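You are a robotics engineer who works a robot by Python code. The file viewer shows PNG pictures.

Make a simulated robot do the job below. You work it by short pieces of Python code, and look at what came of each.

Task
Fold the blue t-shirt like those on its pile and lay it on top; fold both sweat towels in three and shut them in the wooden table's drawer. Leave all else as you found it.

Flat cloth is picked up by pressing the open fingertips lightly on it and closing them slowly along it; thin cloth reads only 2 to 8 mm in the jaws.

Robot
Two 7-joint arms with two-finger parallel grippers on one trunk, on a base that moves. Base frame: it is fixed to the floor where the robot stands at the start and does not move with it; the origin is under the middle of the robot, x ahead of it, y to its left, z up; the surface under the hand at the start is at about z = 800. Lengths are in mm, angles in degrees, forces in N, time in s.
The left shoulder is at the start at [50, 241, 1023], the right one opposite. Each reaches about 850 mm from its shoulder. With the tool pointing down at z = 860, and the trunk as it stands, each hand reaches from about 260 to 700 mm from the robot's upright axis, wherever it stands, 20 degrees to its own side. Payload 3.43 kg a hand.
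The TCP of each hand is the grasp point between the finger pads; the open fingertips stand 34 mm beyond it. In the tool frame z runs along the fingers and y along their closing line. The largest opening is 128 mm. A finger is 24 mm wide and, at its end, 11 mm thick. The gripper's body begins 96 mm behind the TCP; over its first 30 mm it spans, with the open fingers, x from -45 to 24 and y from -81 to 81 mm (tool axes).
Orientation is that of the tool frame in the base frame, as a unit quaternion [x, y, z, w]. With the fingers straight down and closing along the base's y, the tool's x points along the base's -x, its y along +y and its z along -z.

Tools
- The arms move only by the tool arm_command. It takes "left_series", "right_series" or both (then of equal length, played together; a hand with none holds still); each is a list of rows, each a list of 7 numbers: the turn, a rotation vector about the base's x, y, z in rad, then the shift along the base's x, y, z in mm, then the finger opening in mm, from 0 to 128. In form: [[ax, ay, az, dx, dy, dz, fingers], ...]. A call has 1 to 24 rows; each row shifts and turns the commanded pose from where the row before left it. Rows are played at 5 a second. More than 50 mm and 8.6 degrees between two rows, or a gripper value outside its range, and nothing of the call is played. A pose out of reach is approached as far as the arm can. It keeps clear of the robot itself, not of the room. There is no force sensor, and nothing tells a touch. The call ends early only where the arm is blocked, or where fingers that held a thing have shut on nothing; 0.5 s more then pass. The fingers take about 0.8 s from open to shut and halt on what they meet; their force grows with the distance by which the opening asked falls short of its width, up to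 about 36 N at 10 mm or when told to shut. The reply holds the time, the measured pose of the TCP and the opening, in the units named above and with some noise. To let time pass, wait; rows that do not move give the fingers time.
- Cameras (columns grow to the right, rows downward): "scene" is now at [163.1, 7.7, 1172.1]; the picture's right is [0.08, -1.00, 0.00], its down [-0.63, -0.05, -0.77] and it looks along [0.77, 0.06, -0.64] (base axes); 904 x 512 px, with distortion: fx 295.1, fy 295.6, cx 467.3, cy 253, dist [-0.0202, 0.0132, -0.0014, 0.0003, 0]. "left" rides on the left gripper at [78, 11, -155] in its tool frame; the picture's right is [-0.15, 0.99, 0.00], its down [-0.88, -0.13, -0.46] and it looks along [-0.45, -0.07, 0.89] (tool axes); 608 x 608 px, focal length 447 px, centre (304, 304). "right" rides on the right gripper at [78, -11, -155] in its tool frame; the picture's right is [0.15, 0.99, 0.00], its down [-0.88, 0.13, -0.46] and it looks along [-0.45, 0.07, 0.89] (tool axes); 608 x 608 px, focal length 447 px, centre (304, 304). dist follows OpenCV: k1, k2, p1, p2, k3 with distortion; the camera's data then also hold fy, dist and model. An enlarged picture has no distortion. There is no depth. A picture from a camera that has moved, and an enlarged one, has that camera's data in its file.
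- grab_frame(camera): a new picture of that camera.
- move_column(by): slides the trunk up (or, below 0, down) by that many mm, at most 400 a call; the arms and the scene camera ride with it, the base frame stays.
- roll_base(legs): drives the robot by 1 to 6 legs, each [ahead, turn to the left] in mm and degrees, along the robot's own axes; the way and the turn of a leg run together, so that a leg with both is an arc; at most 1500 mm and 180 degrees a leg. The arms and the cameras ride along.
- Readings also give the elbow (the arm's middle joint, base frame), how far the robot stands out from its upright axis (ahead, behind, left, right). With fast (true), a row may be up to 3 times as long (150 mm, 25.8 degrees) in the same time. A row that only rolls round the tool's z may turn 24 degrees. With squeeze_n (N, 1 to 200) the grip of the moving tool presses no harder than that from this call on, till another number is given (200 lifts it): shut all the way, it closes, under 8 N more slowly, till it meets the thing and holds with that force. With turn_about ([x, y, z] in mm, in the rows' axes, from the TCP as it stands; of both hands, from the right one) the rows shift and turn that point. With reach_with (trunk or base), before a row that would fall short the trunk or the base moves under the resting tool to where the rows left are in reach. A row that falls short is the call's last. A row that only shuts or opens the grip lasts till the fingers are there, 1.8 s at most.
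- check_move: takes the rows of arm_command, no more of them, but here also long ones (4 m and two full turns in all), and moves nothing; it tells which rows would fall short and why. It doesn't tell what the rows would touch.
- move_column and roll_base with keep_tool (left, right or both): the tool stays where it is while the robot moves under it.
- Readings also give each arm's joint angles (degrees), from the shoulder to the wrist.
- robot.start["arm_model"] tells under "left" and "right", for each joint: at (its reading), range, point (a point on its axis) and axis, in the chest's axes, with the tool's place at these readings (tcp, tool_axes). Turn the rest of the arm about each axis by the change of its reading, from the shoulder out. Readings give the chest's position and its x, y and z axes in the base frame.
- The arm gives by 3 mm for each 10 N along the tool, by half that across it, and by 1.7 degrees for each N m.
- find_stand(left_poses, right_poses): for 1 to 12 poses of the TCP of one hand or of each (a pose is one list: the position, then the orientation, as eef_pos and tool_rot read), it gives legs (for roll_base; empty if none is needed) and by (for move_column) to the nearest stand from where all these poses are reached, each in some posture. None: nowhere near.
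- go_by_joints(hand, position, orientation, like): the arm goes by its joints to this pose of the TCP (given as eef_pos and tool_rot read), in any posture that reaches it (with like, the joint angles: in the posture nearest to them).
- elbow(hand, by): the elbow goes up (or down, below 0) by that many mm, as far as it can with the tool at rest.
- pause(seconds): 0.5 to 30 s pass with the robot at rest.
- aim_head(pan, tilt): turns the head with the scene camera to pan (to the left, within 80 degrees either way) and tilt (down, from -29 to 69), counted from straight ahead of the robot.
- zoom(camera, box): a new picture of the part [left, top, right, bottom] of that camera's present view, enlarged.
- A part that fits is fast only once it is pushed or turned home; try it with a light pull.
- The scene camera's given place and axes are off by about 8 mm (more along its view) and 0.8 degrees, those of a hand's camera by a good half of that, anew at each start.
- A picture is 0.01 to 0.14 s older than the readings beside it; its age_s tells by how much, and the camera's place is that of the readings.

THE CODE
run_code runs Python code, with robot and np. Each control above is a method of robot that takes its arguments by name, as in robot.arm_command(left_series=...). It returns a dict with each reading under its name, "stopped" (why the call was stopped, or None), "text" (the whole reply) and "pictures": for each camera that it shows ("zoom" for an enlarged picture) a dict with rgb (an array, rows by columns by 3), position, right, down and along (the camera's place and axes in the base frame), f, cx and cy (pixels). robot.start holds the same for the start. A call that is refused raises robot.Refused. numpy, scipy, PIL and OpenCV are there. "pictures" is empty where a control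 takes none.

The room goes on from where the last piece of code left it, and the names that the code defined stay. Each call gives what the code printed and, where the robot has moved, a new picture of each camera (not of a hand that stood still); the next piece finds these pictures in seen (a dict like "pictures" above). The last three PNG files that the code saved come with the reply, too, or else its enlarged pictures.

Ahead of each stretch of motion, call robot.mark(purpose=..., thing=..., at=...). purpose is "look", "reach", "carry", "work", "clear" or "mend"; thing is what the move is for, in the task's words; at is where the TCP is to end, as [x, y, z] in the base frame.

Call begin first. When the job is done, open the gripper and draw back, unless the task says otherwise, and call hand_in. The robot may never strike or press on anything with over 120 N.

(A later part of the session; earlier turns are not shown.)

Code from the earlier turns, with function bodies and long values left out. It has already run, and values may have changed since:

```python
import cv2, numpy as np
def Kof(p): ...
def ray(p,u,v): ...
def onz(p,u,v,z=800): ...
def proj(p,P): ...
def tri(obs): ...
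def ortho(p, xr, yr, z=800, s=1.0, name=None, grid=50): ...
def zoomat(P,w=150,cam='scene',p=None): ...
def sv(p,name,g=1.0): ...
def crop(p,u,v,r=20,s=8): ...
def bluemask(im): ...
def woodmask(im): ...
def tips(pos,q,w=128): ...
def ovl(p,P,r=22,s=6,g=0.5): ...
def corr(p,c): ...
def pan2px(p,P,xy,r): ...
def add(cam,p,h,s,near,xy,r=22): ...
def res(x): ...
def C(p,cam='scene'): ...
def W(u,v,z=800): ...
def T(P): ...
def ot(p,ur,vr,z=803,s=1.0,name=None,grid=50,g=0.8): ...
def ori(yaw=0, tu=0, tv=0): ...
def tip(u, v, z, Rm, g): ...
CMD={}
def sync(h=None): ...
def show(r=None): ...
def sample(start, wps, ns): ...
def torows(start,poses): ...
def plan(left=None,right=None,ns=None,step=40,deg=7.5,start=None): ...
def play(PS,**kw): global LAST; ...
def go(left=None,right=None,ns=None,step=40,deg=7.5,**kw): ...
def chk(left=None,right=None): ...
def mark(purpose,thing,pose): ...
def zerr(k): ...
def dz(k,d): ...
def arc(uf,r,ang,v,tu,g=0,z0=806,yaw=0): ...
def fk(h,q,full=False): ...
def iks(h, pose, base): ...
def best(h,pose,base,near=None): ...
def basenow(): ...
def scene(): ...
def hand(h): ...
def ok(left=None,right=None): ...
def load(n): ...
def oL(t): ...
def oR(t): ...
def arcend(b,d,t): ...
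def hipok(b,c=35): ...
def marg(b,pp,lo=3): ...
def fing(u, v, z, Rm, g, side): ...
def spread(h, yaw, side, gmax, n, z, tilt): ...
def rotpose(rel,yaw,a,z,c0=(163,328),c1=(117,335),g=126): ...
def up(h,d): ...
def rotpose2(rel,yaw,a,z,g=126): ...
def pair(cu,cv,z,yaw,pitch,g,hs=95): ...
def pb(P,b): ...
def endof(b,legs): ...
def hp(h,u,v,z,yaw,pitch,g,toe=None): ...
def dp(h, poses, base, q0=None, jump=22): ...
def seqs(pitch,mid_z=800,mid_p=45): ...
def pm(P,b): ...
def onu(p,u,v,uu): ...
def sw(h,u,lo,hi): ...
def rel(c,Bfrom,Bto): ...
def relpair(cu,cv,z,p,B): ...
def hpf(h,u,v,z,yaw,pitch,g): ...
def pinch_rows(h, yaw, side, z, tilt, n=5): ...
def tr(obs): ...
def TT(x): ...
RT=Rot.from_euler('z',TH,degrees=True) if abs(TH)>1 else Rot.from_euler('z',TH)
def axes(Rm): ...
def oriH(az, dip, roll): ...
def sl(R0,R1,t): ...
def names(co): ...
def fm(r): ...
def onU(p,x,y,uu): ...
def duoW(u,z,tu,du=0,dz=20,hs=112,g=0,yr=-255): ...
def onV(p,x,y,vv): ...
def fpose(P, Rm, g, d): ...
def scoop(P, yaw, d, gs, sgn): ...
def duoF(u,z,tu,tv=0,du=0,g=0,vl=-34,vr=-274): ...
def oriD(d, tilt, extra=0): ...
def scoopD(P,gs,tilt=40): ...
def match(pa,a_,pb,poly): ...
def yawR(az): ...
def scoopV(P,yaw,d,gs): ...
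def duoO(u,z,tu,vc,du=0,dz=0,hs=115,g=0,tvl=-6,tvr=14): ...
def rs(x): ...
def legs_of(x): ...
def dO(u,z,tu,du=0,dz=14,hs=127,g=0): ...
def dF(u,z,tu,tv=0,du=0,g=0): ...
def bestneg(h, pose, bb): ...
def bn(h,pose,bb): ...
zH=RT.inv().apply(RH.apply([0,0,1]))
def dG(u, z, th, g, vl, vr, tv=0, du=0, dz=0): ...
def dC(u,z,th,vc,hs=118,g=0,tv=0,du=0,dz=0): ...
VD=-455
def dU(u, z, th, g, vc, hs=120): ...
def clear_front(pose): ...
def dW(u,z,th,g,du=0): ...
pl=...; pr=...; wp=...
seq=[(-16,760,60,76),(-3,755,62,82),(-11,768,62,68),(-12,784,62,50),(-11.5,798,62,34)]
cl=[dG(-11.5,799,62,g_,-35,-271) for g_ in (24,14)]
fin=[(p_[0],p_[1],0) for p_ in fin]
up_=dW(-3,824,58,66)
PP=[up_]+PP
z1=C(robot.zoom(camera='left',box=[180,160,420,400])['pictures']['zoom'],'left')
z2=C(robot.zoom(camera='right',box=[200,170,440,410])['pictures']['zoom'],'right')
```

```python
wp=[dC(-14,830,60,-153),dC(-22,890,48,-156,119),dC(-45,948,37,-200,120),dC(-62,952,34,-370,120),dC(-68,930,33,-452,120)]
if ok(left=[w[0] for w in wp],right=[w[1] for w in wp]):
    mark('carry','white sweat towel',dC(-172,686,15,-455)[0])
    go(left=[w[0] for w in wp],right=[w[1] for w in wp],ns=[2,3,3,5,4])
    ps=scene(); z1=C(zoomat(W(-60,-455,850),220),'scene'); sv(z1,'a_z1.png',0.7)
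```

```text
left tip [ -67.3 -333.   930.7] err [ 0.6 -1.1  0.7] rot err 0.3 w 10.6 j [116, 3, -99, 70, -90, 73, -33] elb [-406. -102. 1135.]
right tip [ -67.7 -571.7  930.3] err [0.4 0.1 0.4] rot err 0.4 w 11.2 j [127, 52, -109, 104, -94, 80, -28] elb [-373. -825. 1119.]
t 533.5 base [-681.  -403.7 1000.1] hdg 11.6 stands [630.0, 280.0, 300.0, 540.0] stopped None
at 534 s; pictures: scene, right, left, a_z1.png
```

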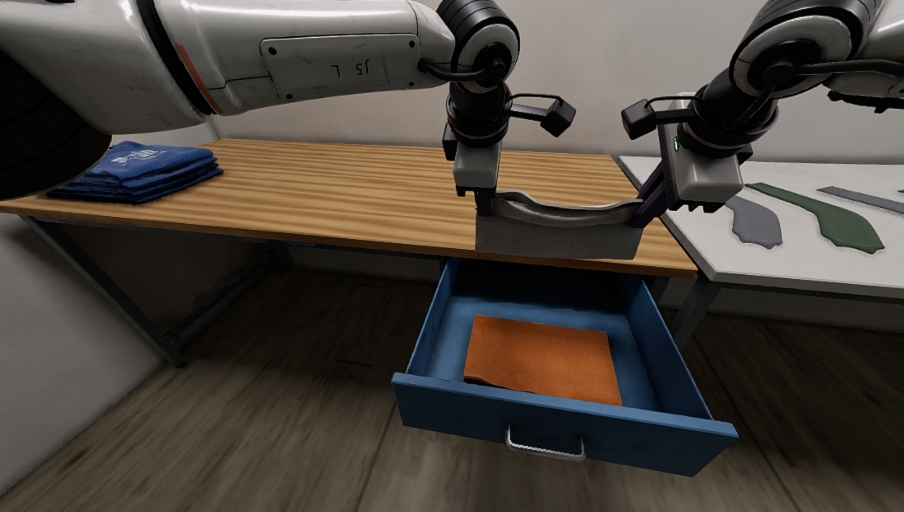

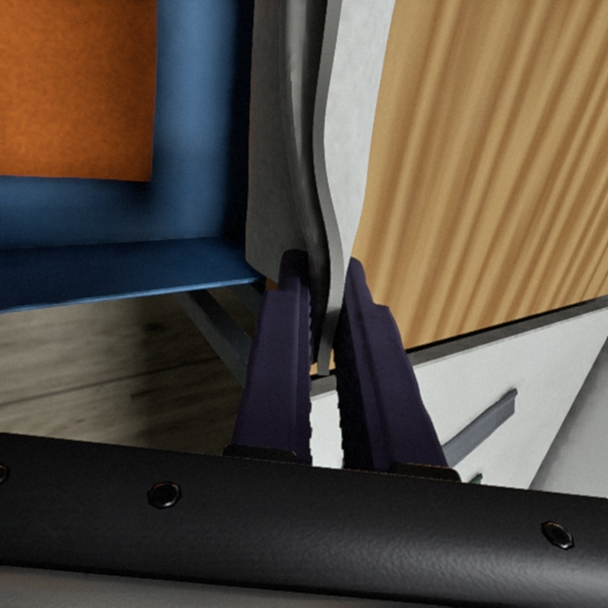

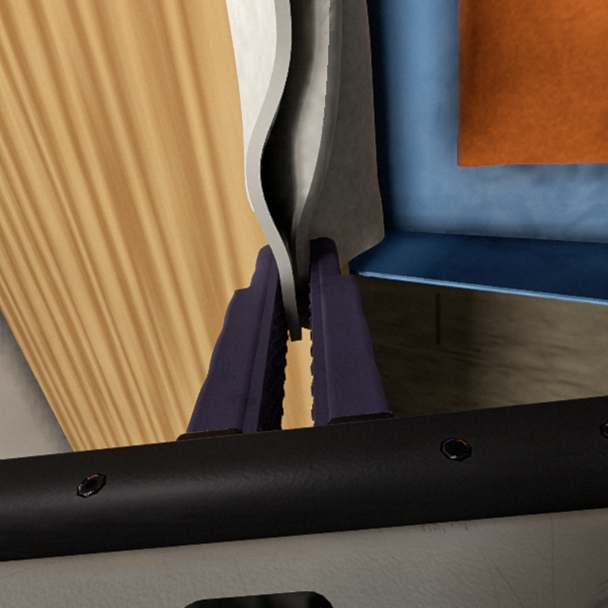

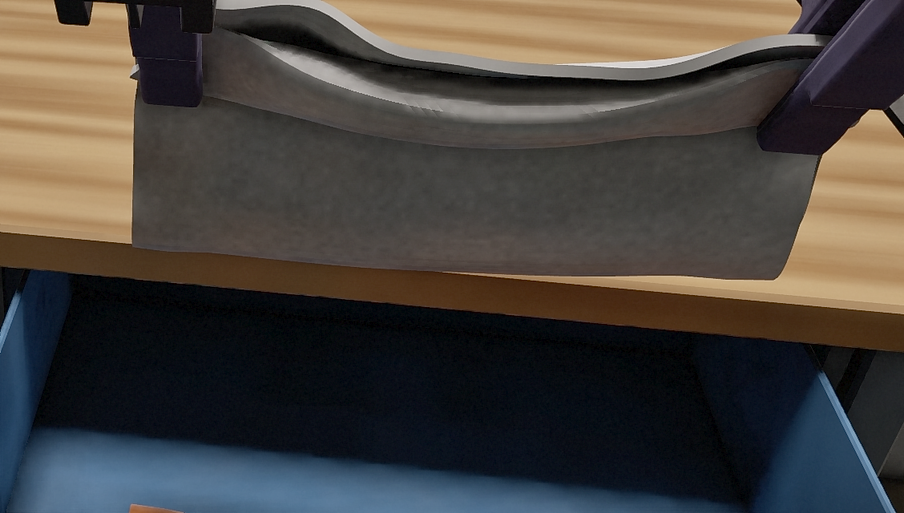

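```python
pl=hand('left'); pr=hand('right')
a1=T(tri([(z1,133,247),(pl,384,237)])[0]); a2=T(tri([(z1,777,278),(pr,246,258)])[0]); print(a1,a2)
Lh=930-(a1[2]+a2[2])/2; print(Lh)
zt0=662+Lh
wp=[dC(-72,zt0+30,30,VD,120),dC(-76,zt0-2,28,VD,120),dC(-105,zt0-36,25,VD,120),dC(-145,712,20,VD,120),dC(-66-Lh+8,688,16,VD,120)]
print([np.round(T(w[0][0])).tolist() for w in wp])
if 95<Lh<140 and ok(left=[w[0] for w in wp],right=[w[1] for w in wp]):
    go(left=[w[0] for w in wp],right=[w[1] for w in wp],ns=[4,2,3,3,3])
    ps=scene(); pl=hand('left'); pr=hand('right')
    ot(ps,(-330,60),(-700,-200),672,1.6,'a_top.png')
```

```text
[ -69.9 -315.3  841.6] [ -63.  -594.5  850.8]
83.82072910825309
[[-89.0, -335.0, 805.0], [-92.0, -335.0, 774.0], [-119.0, -335.0, 741.0], [-157.0, -335.0, 744.0], [-151.0, -335.0, 721.0]]
at 534 s; pictures: none, as the robot has not moved
```

```python
for uu in (-70,-55,-40): print(uu,onU(z1,133,247,uu),onU(z1,777,278,uu),onU(z1,450,270,uu))
print(onV(pl,384,237,-314),onV(pr,246,258,-593),onV(z1,777,278,-593))
print(T(z1['position']),T(pl['position']),T(pr['position']))
```

```text
-70 [ -70.  -316.5  840.8] [ -70.  -589.4  855.2] [ -70.  -457.4  844.1]
-55 [ -55.  -314.5  830.4] [ -55.  -596.4  845.3] [ -55.  -460.   833.8]
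-40 [ -40.  -312.4  820. ] [ -40.  -603.5  835.4] [ -40.  -462.7  823.5]
[ -69.7 -314.   842.4] [ -67. -593.  858.] [ -62.3 -593.   850.1]
[-520.9 -377.7 1153.1] [-182.9 -409.  1079.2] [-181.8 -496.  1072.1]
at 534 s; pictures: none, as the robot has not moved
```

```python
wp=[dC(-68,790,31,VD,120),dC(-72,747,28,VD,120),dC(-100,722,25,VD,120),dC(-134,702,21,VD,120),dC(-160,688,18,VD,120)]
if ok(left=[w[0] for w in wp],right=[w[1] for w in wp]):
    go(left=[w[0] for w in wp],right=[w[1] for w in wp],ns=[5,2,3,2,3])
    ps=scene(); pl=hand('left'); pr=hand('right')
    ot(ps,(-330,60),(-700,-200),672,1.6,'a_top.png')
```

```text
left tip [-160.2 -335.7  688.9] err [-0.1 -0.7  1. ] rot err 0.2 w 10.6 j [98, 6, -110, 85, -98, 65, -18] elb [-380.  -84. 1037.]
right tip [-159.5 -574.9  688.4] err [ 0.5 -0.1  0.4] rot err 0.3 w 11.2 j [106, 56, -120, 118, -109, 66, -13] elb [-357. -837. 1043.]
t 537.7 base [-681.  -403.6 1001.4] hdg 11.6 stands [550.0, 280.0, 320.0, 560.0] stopped None
at 538 s; pictures: scene, right, left, a_top.png
```

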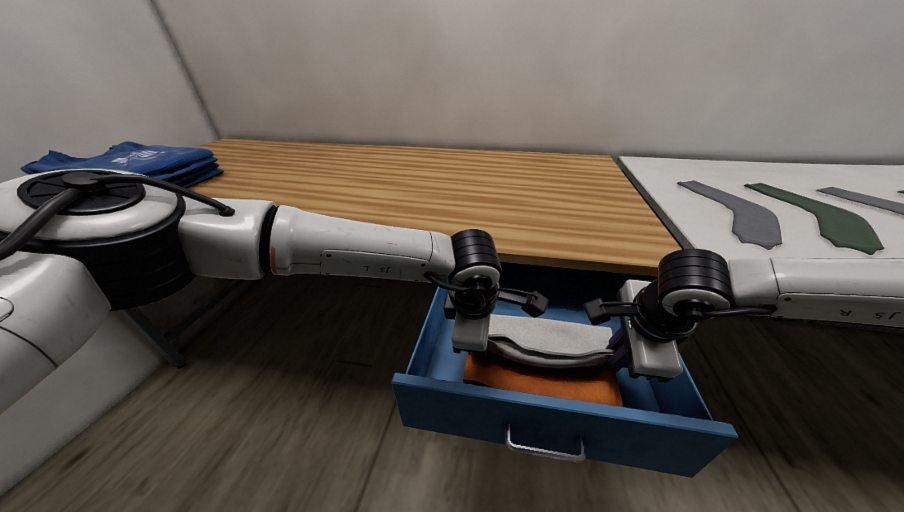

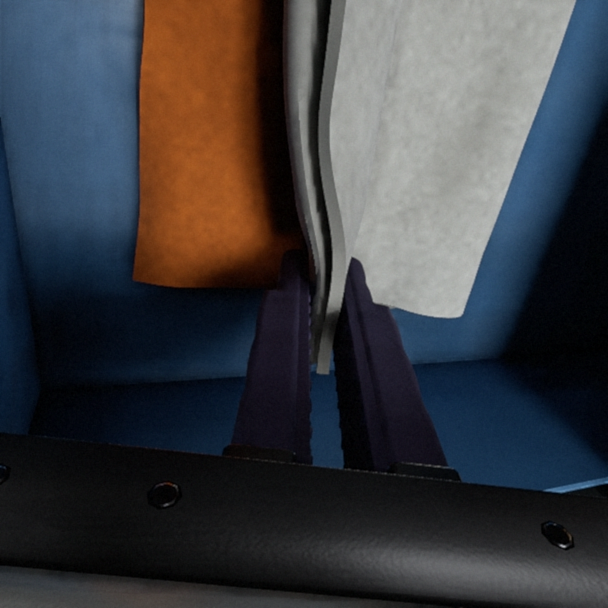

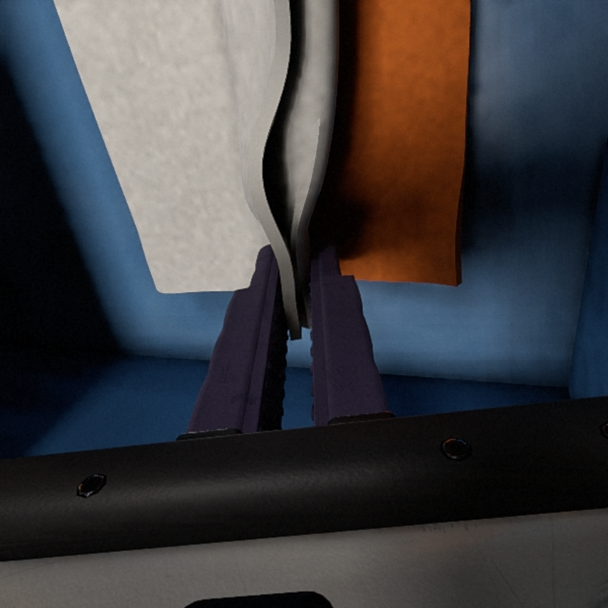

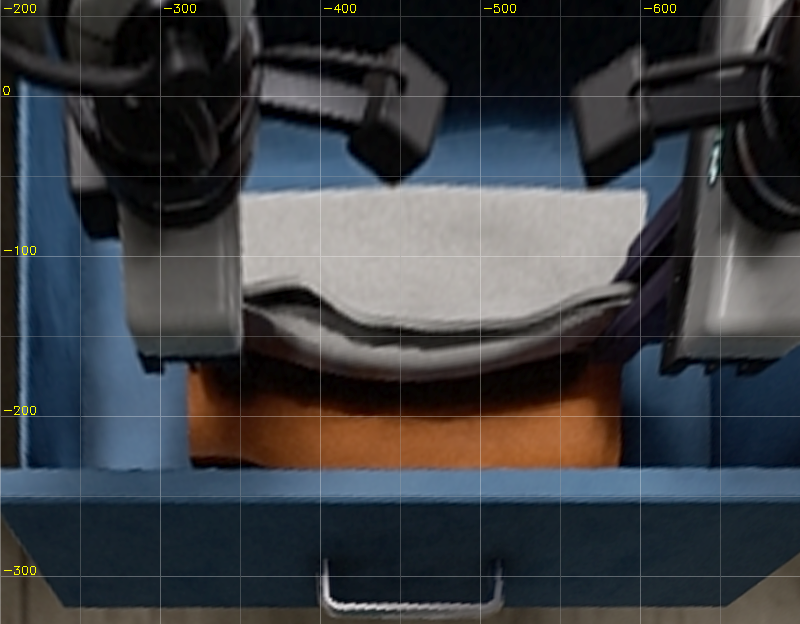

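```python
wp=[dU(-157,691,14,38,VD),dU(-174,691,11,44,VD),dU(-190,696,7,46,VD),dU(-186,755,8,46,VD),dU(-165,840,18,46,VD)]
for w in wp: print(clear_front(w[0]))
if ok(left=[w[0] for w in wp],right=[w[1] for w in wp]):
    mark('clear','white sweat towel',wp[-1][0])
    go(left=[w[0] for w in wp],right=[w[1] for w in wp],ns=[3,2,2,3,3])
    ps=scene(); pl=hand('left'); pr=hand('right')
    ot(pl,(-300,20),(-680,-220),674,1.8,'a_topl.png'); ot(pr,(-300,20),(-680,-220),674,1.8,'a_topr.png')
    z3=C(zoomat(W(-150,-450,670),220),'scene'); sv(z3,'a_z3.png',0.8)
```

```text
(-240, [-285.0, 793.0])
(-259, [-300.0, 799.0])
(-270, [-309.0, 812.0])
(-259, [-307.0, 869.0])
(None, [-304.0, 931.0])
left tip [-187.7 -336.1  833.7] err [-0.7 -1.1  0.9] rot err 0.2 w 46.9 j [112, 10, -100, 91, -85, 77, -21] elb [-405.  -68. 1114.]
right tip [-186.6 -575.4  833.3] err [ 0.4 -0.4  0.5] rot err 0.3 w 44.2 j [124, 60, -111, 122, -88, 83, -18] elb [-387. -853. 1090.]
t 540.8 base [-680.8 -403.7  999.9] hdg 11.6 stands [530.0, 280.0, 330.0, 560.0] stopped None
at 541 s; pictures: scene, right, left, a_topl.png, a_topr.png, a_z3.png
```

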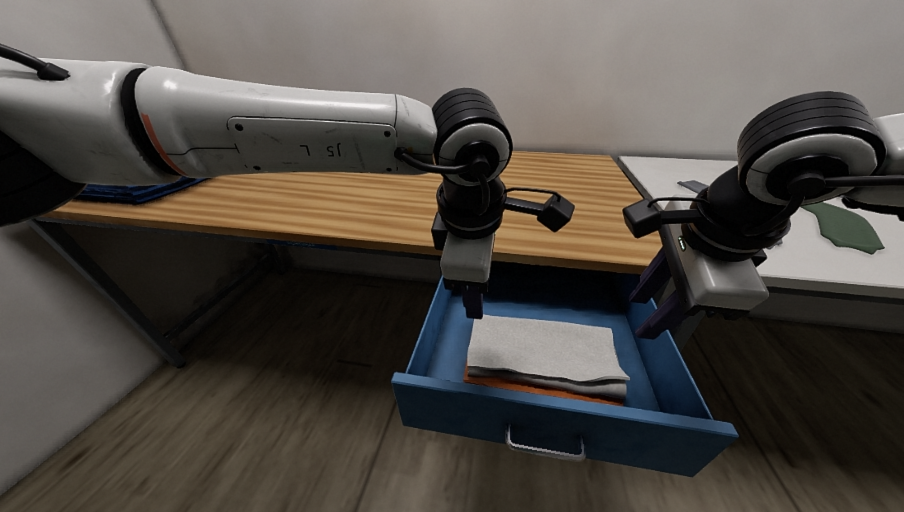

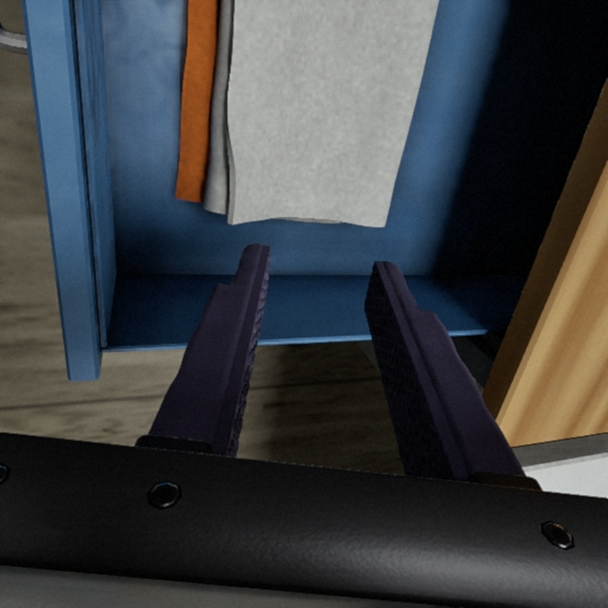

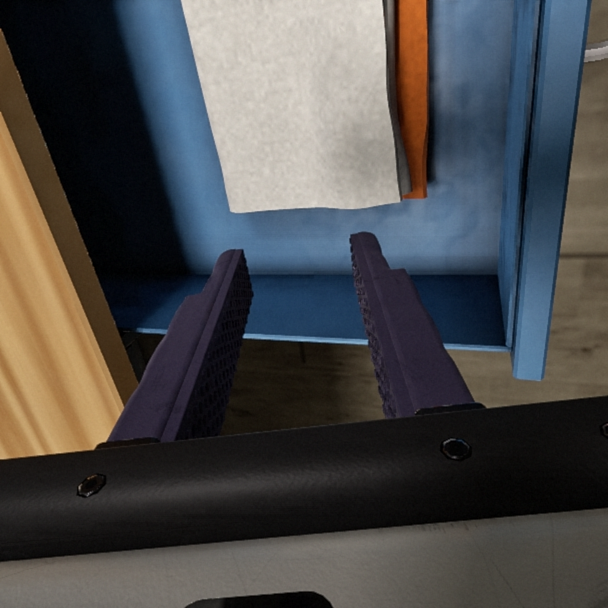

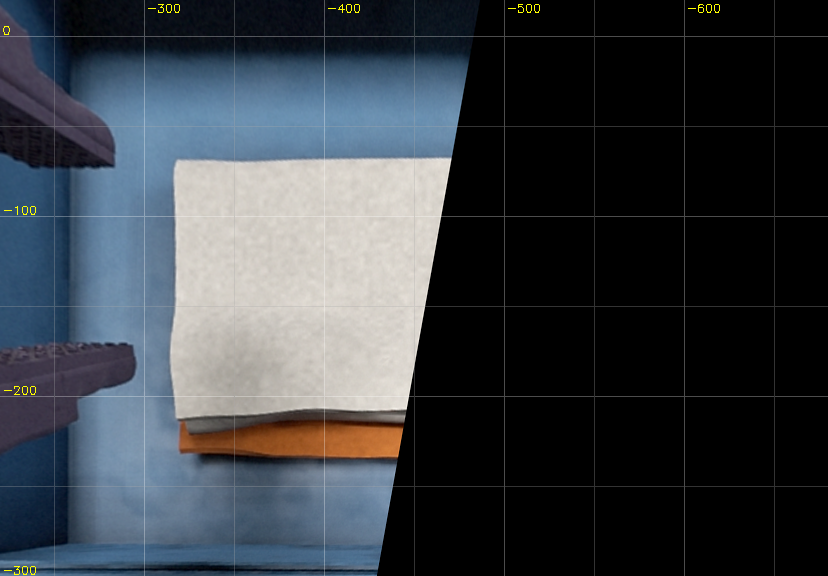

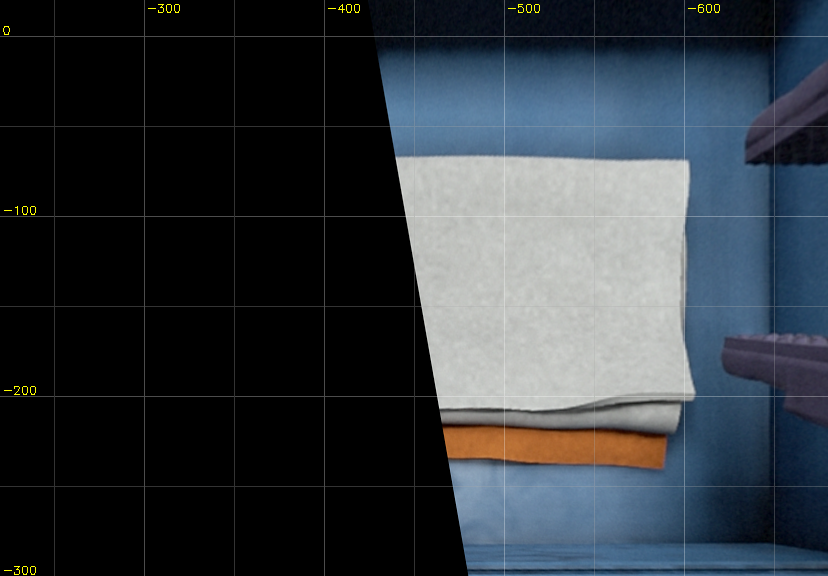

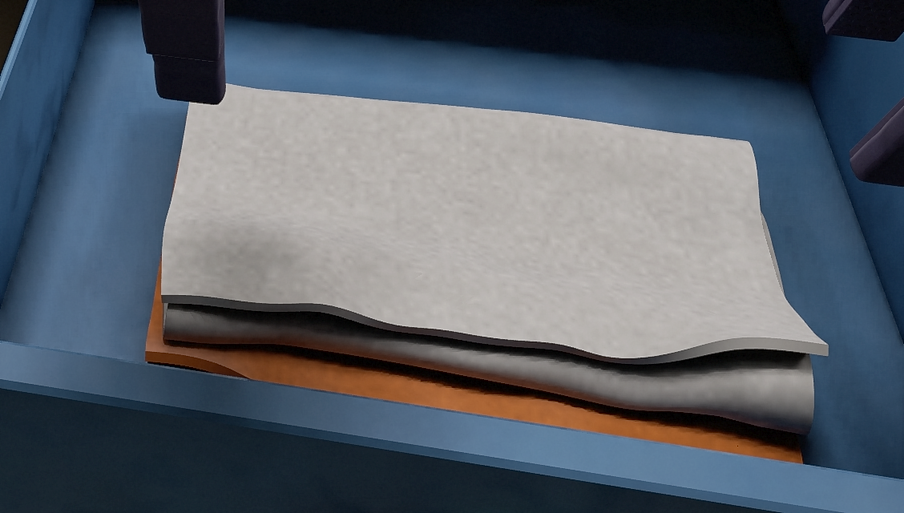

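```python
print(T(tri([(z3,828,345),(pr,234,225)])[0]),T(tri([(z3,162,296),(pl,400,202)])[0]))
print(T(tri([(z3,752,143),(pr,386,227)])[0]),T(tri([(z3,146,353),(pl,425,197)])[0]))
```

```text
[-203.6 -593.8  709.9] [-215.6 -324.4  696. ]
[ -69.3 -601.7  677.5] [-230.6 -320.5  675.5]
at 541 s; pictures: none, as the robot has not moved
```

```python
def dP(z,g=14,u=-204): return tip(u,-338,z,ori(90,6,0),g),tip(u,-574,z,ori(-90,6,0),g)
wp=[dP(730),dP(673)]
if ok(left=[w[0] for w in wp],right=[w[1] for w in wp]):
    mark('work','white sweat towel',wp[-1][0])
    go(left=[w[0] for w in wp],right=[w[1] for w in wp],ns=[4,4])
    wp=[dP(740),dP(815,14,-215)]
    mark('clear','white sweat towel',wp[-1][0])
    go(left=[w[0] for w in wp],right=[w[1] for w in wp],ns=[3,3])
    ps=scene(); pl=hand('left'); pr=hand('right')
    z3=C(zoomat(W(-150,-450,670),220),'scene'); sv(z3,'a_z3.png',0.8)
```

```text
left tip [-204.5 -339.2  674.3] err [-0.6 -1.2  1.3] rot err 0.2 w 13.5 j [95, 5, -108, 82, -88, 71, -24] elb [-378.  -89. 1024.]
right tip [-204.3 -573.8  673.7] err [-0.4  0.2  0.7] rot err 0.2 w 14.2 j [106, 55, -120, 115, -96, 68, -18] elb [-351. -832. 1042.]
t 542.8 base [-681.2 -403.7 1000.9] hdg 11.6 stands [540.0, 280.0, 310.0, 560.0] stopped None
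left tip [-215.4 -338.1  815.9] err [-0.4 -0.1  0.9] rot err 0.0 w 13.5 j [109, 7, -98, 84, -76, 84, -26] elb [-396.  -79. 1097.]
right tip [-215.1 -573.8  815.8] err [-0.1  0.3  0.8] rot err 0.2 w 14.2 j [121, 57, -111, 117, -78, 86, -22] elb [-377. -844. 1089.]
t 544.6 base [-680.8 -403.8 1000.2] hdg 11.6 stands [520.0, 280.0, 320.0, 560.0] stopped None
at 545 s; pictures: scene, right, left, a_z3.png
```

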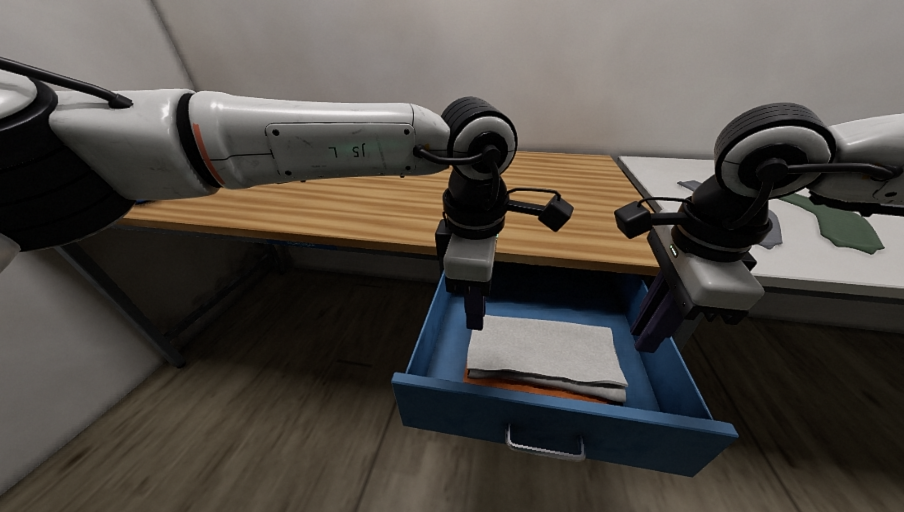

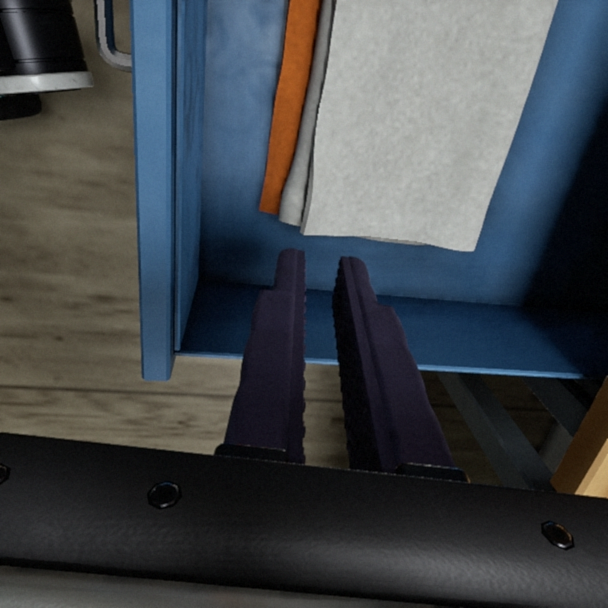

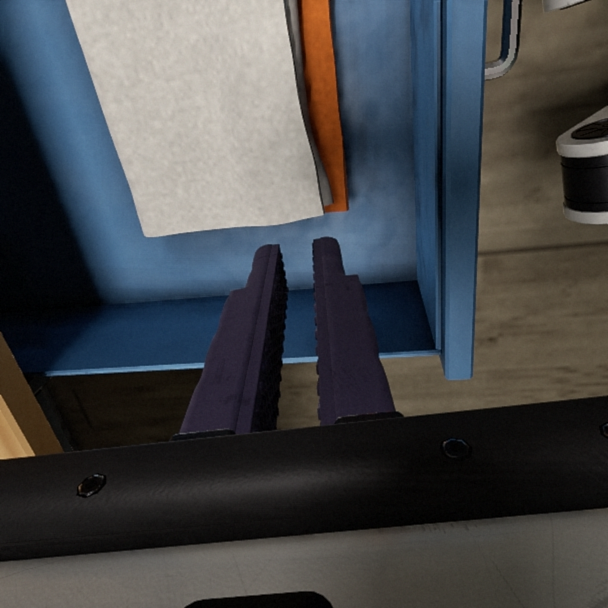

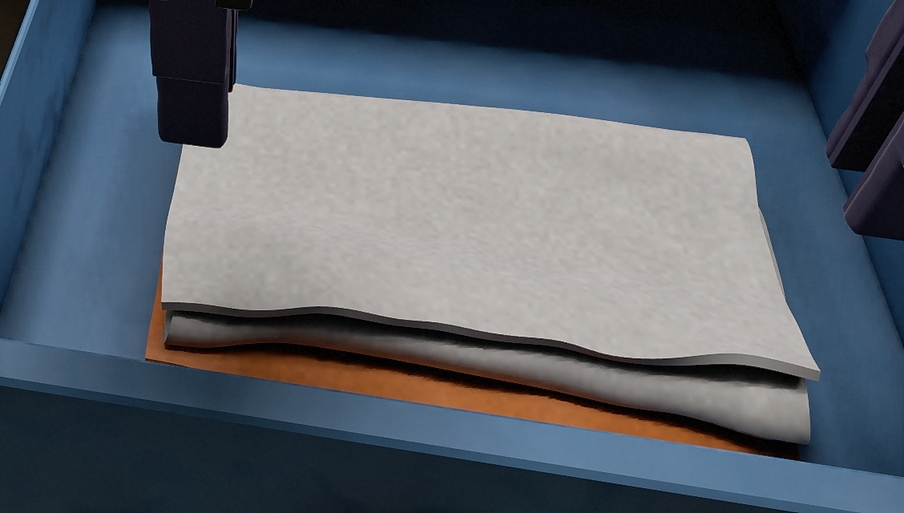

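```python
polyL=[(186,145),(178,180),(168,215),(164,250),(162,302)]
for a_ in ((146,237),(200,232),(240,227),(270,225),(300,221),(323,216)): print('L',match(pl,a_,z3,polyL))
polyR=[(746,139),(754,170),(758,205),(770,255),(786,300),(800,335),(820,372)]
for a_ in ((474,251),(440,246),(400,241),(360,237),(330,235),(306,235)): print('R',match(pr,a_,z3,polyR))
polyN=[(162,302),(260,313),(330,307),(420,320),(500,336),(570,343),(620,356),(690,357),(740,353),(820,370)]
for a_ in ((316,180),(306,130),(296,70),(286,10)): print('N',match(pl,a_,z3,polyN))
for a_ in ((313,180),(318,120),(328,60),(334,10)): print('N',match(pr,a_,z3,polyN))
```

```text
L (11.3, array([ -29.2, -299.9,  584.1]))
L (1.5, array([-119.6, -319.3,  680.7]))
L (0.0, array([-153.6, -320.7,  688.7]))
L (0.0, array([-176.7, -320.2,  690.5]))
L (0.1, array([-200.2, -322.7,  697.3]))
L (0.1, array([-217. , -325.1,  699.3]))
R (0.1, array([ -67.4, -601.5,  675. ]))
R (0.0, array([ -91.1, -604.1,  663.5]))
R (0.1, array([-122.6, -605.6,  656.1]))
R (0.0, array([-159.8, -602.1,  667.8]))
R (0.0, array([-186.1, -599.3,  679.2]))
R (0.8, array([-206.1, -595.5,  693.8]))
N (0.5, array([-214.2, -347.5,  688.5]))
N (0.2, array([-212.8, -381.8,  693.9]))
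N (0.5, array([-212.3, -417.2,  698.8]))
N (0.2, array([-210.7, -447.7,  695.3]))
N (0.2, array([-207.8, -556.6,  699.2]))
N (0.4, array([-208.7, -520.7,  689.4]))
N (0.2, array([-208.5, -487.2,  691.8]))
N (0.5, array([-208.7, -461.1,  690.6]))
at 545 s; pictures: none, as the robot has not moved
```

```python
barO=np.array([-336.5,-452,704.0]); gpO=barO+zH*13
RHs=oriH(0,42,-90); zS=RT.inv().apply(RHs.apply([0,0,1]))
pre=tip(*(barO-zS*32),RHs,32)
mark('reach','drawer handle',pre)
LAST=robot.roll_base(legs=[[-95,-12]]); sync(); show()
b=basenow(); print(bn('right',pre,b),bn('right',tip(-4,-452,695,oriH(0,35,-90),0),b))
rc0=T(CMD['right'][0]); print(rc0)
rw=[tip(-345,-580,825,ori(-90,25,0),30),tip(-372,-490,775,ori(-90,40,0),32),pre]
lw=[tip(-290,-360,850,ori(90,12,0),30),tip(-310,-230,880,ori(90,18,0),50),tip(-315,-170,890,ori(90,20,0),60)]
print(ok(left=lw,right=rw))
```

```text
left tip [-306.7 -445.1  816. ] err [0. 0. 0.] rot err 0.0 w 13.5 j [109, 7, -98, 84, -76, 84, -26] elb [-430. -154. 1097.]
right tip [-354.9 -675.2  816.1] err [0. 0. 0.] rot err 0.0 w 14.2 j [121, 57, -111, 117, -78, 86, -22] elb [-568. -906. 1090.]
t 546.0 base [-775.5 -412.8 1000.2] hdg -0.4 stands [520.0, 280.0, 320.0, 560.0] stopped None
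(11, [126, -12, -133, 133, -129, 71, 66], 278) (24, [87, 1, -120, 54, -139, 43, 2], 562)
[-358.4 -674.4  849.9]
True
at 546 s; pictures: scene, right, left
```

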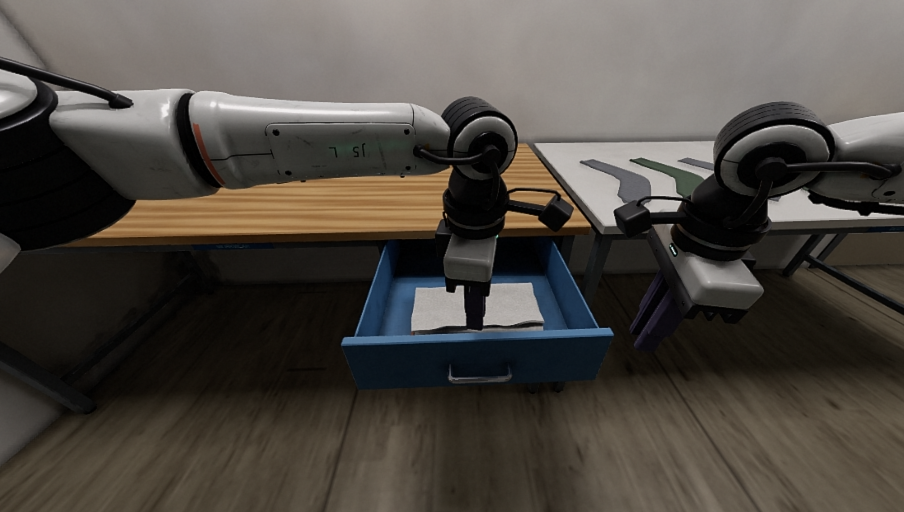

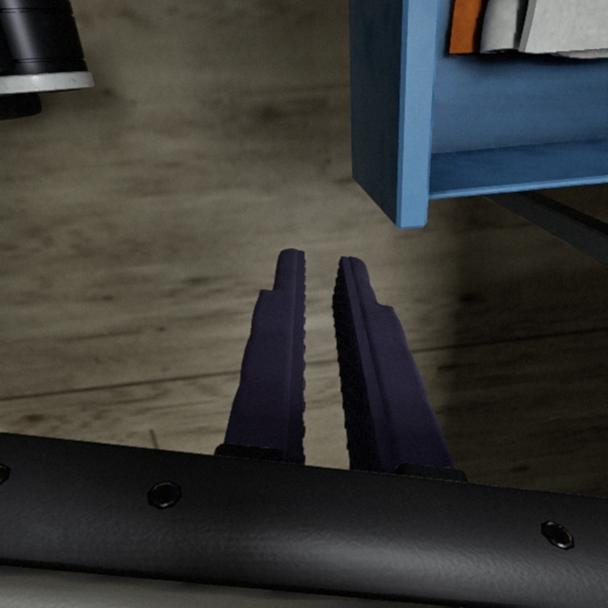

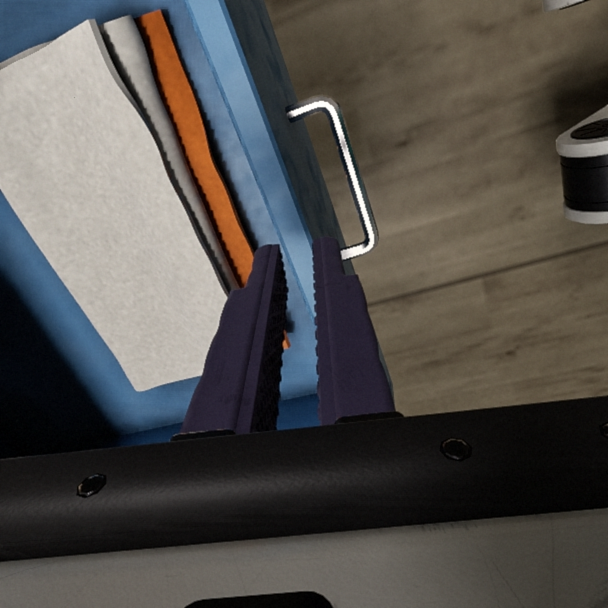

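```python
pl=hand('left')
print(T(onz(pl,335,115,705)),T(onz(pl,353,180,705)),T(onz(pl,371,238,705)))
mark('reach','drawer handle',pre)
if ok(left=lw,right=rw):
    go(left=lw,right=rw)
```

```text
[-334.4 -491.1  705. ] [-333. -450.  705.] [-332.8 -408.2  705. ]
left tip [-314.7 -170.5  890.1] err [ 0.3 -0.5  0.1] rot err 0.2 w 59.7 j [122, 58, -99, 118, -84, 88, -30] elb [-567.   80. 1093.]
right tip [-359.9 -452.5  725.2] err [ 0.3 -0.5 -0.3] rot err 0.2 w 30.4 j [104, 5, -122, 133, -137, 92, 47] elb [-424. -668. 1065.]
t 548.8 base [-775.8 -412.7  999.8] hdg -0.4 stands [500.0, 280.0, 560.0, 330.0] stopped None
at 549 s; pictures: scene, right, left
```

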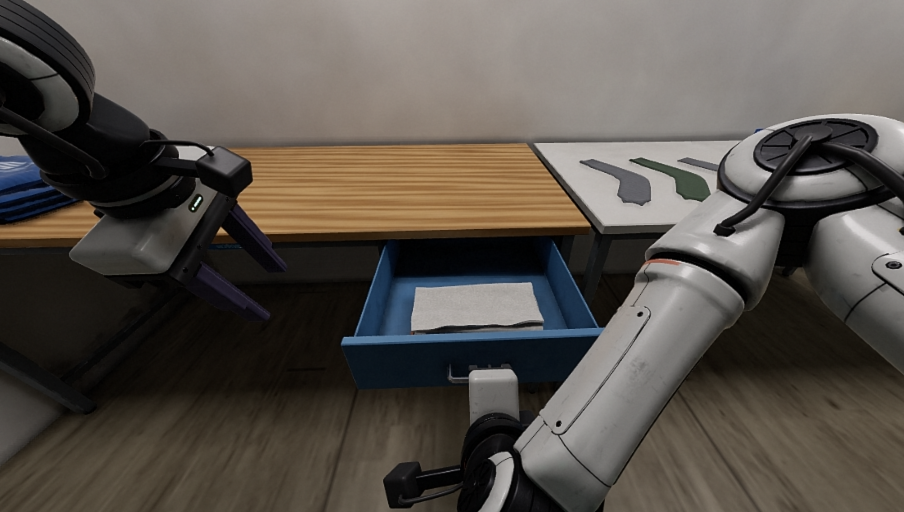

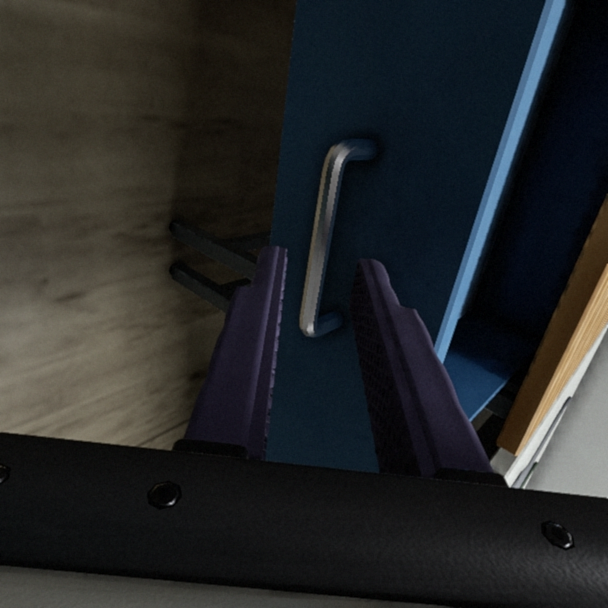

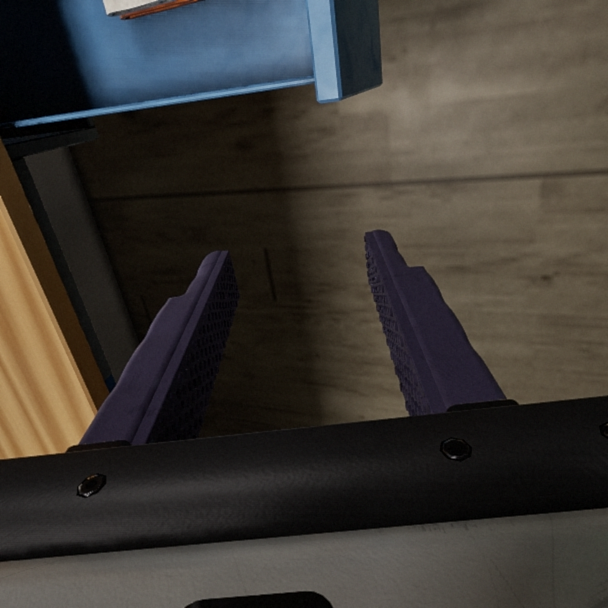

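```python
barO=np.array([-334.5,-451.5,704.0]); gS=barO+zS*12.5
P2=tip(*gS,RHs,24); P3=tip(*gS,RHs,0)
push=[tip(*(gS+[d_,0,0]),RHs,0) for d_ in (160,305)]
if ok(right=[P2,P3]+push):
    go(right=[P2],ns=[3])
    play({'right':[P3]}); show()
    if 6<LAST['right_gripper_width']<16:
        mark('work','drawer',tip(*(gS+[319,0,0]),RHs,0))
        go(right=push,ns=[8,8])
```

```text
left tip [-314.8 -170.4  890. ] err [ 0.2 -0.4 -0. ] rot err 0.2 w 59.7 j [122, 58, -99, 118, -84, 88, -30] elb [-567.   80. 1093.]
right tip [-325.3 -451.2  695.7] err [-0.2  0.3  0. ] rot err 0.2 w 24.4 j [101, 6, -126, 126, -143, 86, 44] elb [-421. -674. 1048.]
t 550.6 base [-775.9 -412.6  999.8] hdg -0.4 stands [500.0, 280.0, 560.0, 330.0] stopped None
left tip [-314.8 -170.5  890. ] err [ 0.2 -0.5 -0. ] rot err 0.2 w 59.7 j [122, 58, -99, 118, -84, 88, -30] elb [-567.   80. 1093.]
right tip [-325.3 -451.2  695.7] err [-0.2  0.3  0. ] rot err 0.2 w 9.6 j [101, 6, -126, 126, -143, 86, 44] elb [-421. -674. 1048.]
t 551.6 base [-775.9 -412.7  999.8] hdg -0.4 stands [500.0, 280.0, 560.0, 330.0] stopped None
left tip [-314.7 -170.4  890.1] err [ 0.2 -0.4  0.1] rot err 0.2 w 59.7 j [122, 58, -99, 118, -84, 88, -30] elb [-567.   79. 1093.]
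right tip [ -21.3 -450.9  695.7] err [-0.9  0.7  0.2] rot err 0.3 w 9.6 j [92, 1, -123, 55, -122, 43, -8] elb [-417. -644.  998.]
t 555.2 base [-775.9 -412.6  998.5] hdg -0.4 stands [770.0, 280.0, 560.0, 300.0] stopped None
at 555 s; pictures: scene, right
```

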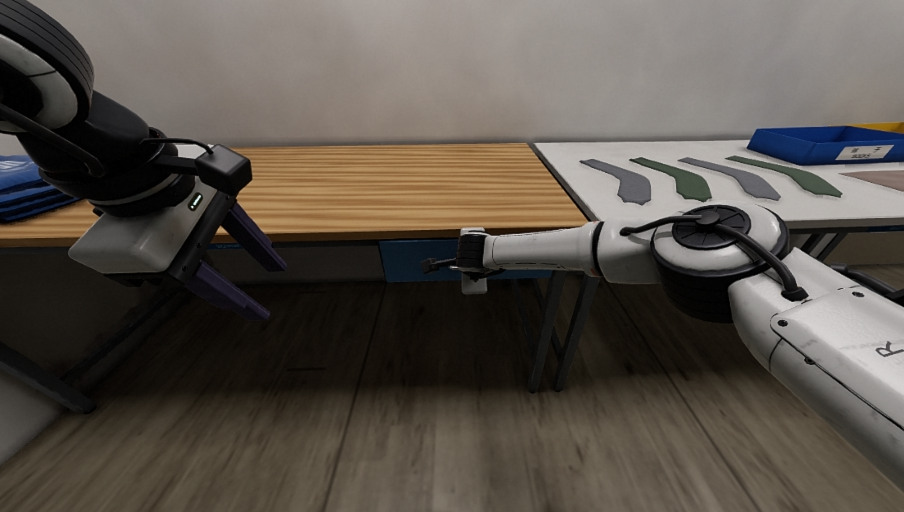

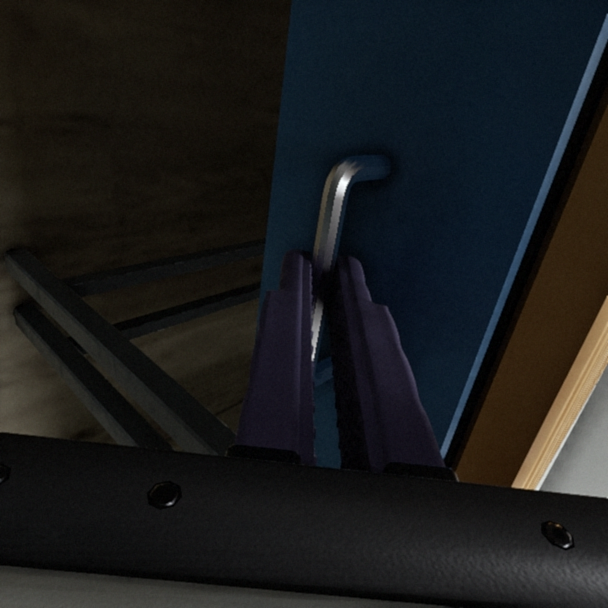

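```python
go(right=[tip(*(gS+[323.5,0,0]),RHs,0)],ns=[3])
```

```text
left tip [-315.1 -170.5  890.2] err [-0.2 -0.4  0.2] rot err 0.2 w 59.7 j [122, 58, -99, 118, -84, 88, -30] elb [-567.   79. 1093.]
right tip [  -4.9 -450.9  695.7] err [-3.   0.7  0.2] rot err 0.3 w 9.6 j [90, -2, -122, 47, -119, 41, -14] elb [-418. -631.  987.]
t 556.0 base [-776.4 -412.6  998.6] hdg -0.4 stands [780.0, 280.0, 560.0, 300.0] stopped None
at 556 s; pictures: scene, right
```

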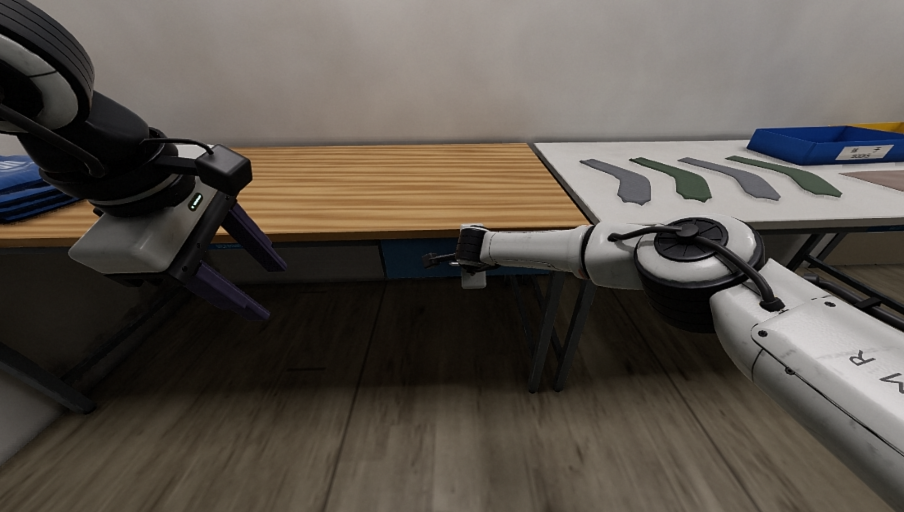

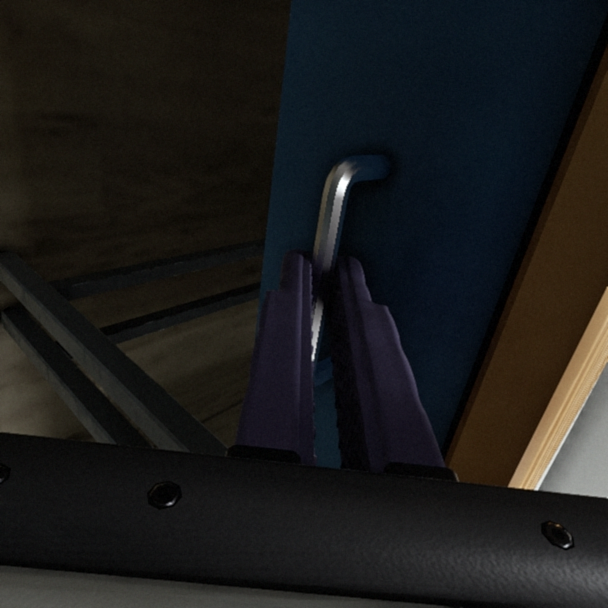

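```python
gE=gS+[320.5,0,0]
rw=[tip(*gE,RHs,25),tip(*(gE-zS*45),RHs,28),tip(-160,-540,810,ori(-90,35,0),50),tip(-300,-640,890,ori(-90,22,0),60)]
if ok(right=rw):
    mark('clear','drawer handle',rw[-1])
    go(right=rw,ns=[3,2,4,5])
    robot.aim_head(pan=12,tilt=30)
    ps=scene(); sv(ps,'a_scene.png',0.8)
    z1=C(zoomat(W(0,-451,720),300),'scene'); sv(z1,'a_z1.png',0.6)
    z2=C(zoomat(W(190,800,850),260),'scene'); sv(z2,'a_z2.png',0.7)
```

```text
left tip [-314.5 -169.4  890. ] err [ 0.5  0.7 -0. ] rot err 0.3 w 59.7 j [122, 58, -99, 118, -84, 88, -30] elb [-568.   80. 1093.]
right tip [-300.3 -639.7  890. ] err [-0.4  0.2 -0. ] rot err 0.4 w 58.4 j [133, 52, -114, 117, -82, 78, -29] elb [-573. -889. 1134.]
t 559.5 base [-775.8 -412.6 1000.5] hdg -0.4 stands [520.0, 280.0, 560.0, 540.0] stopped None
at 561 s; pictures: scene, right, a_scene.png, a_z1.png, a_z2.png
```

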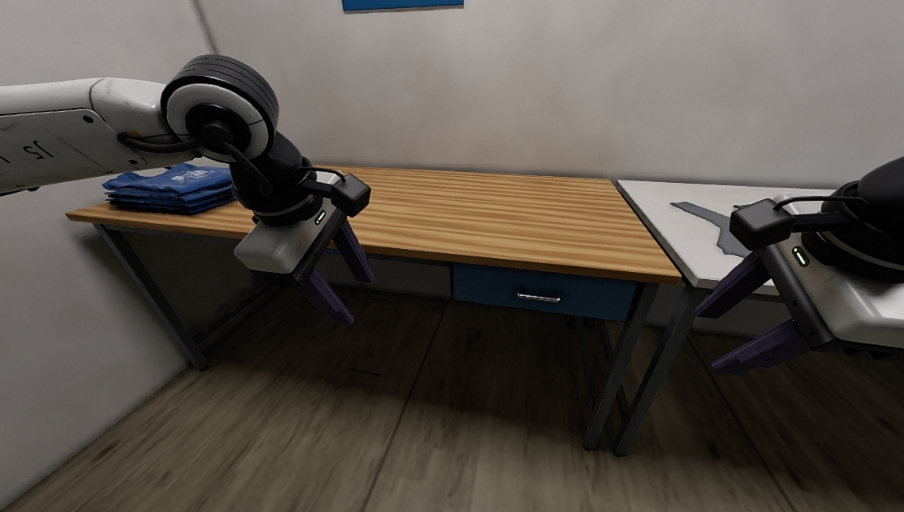

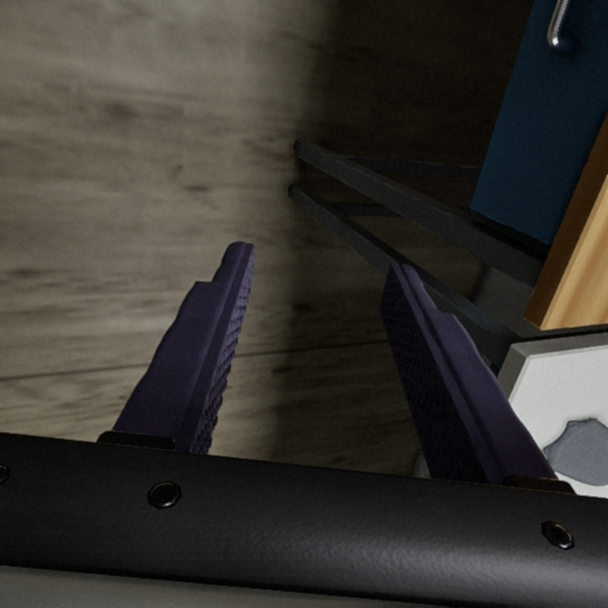

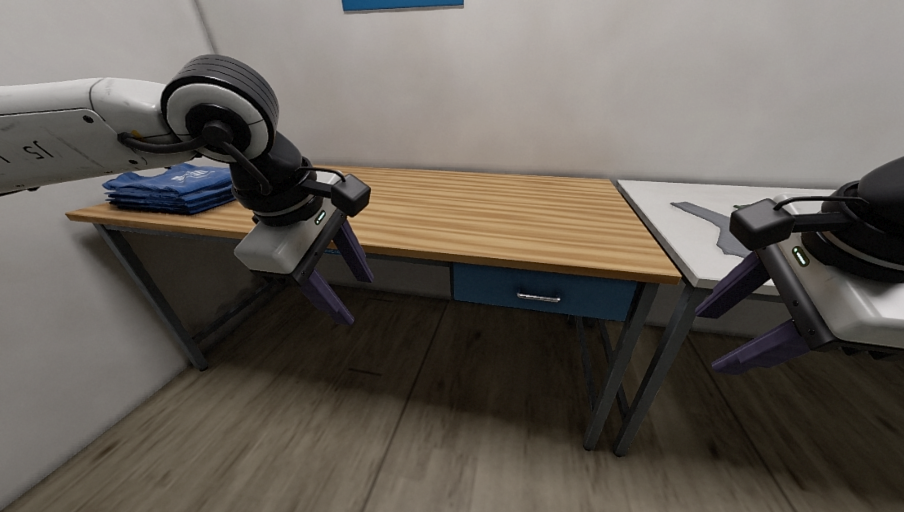

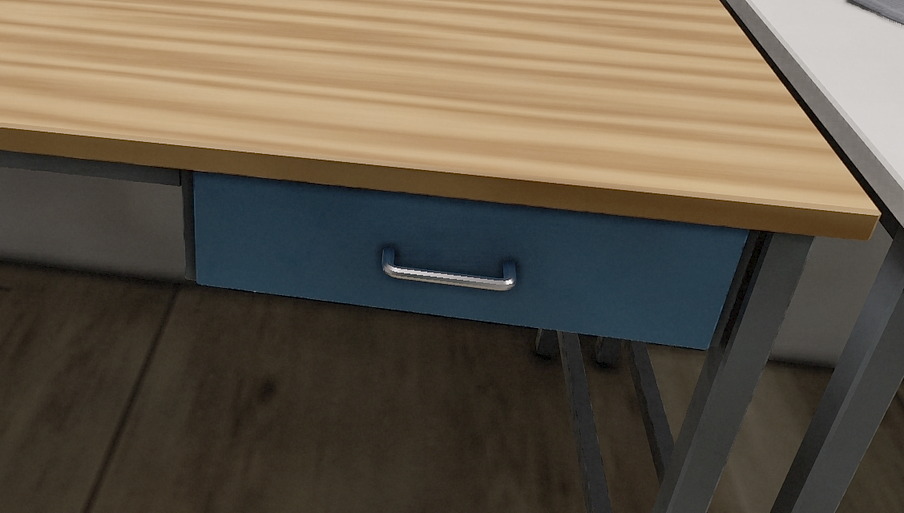

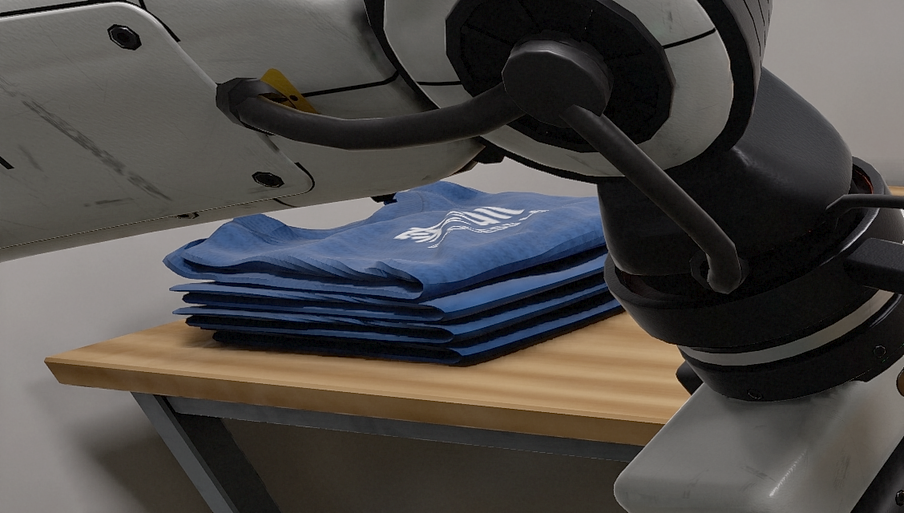

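Request:
hand_in()

```text
Handed in.
```

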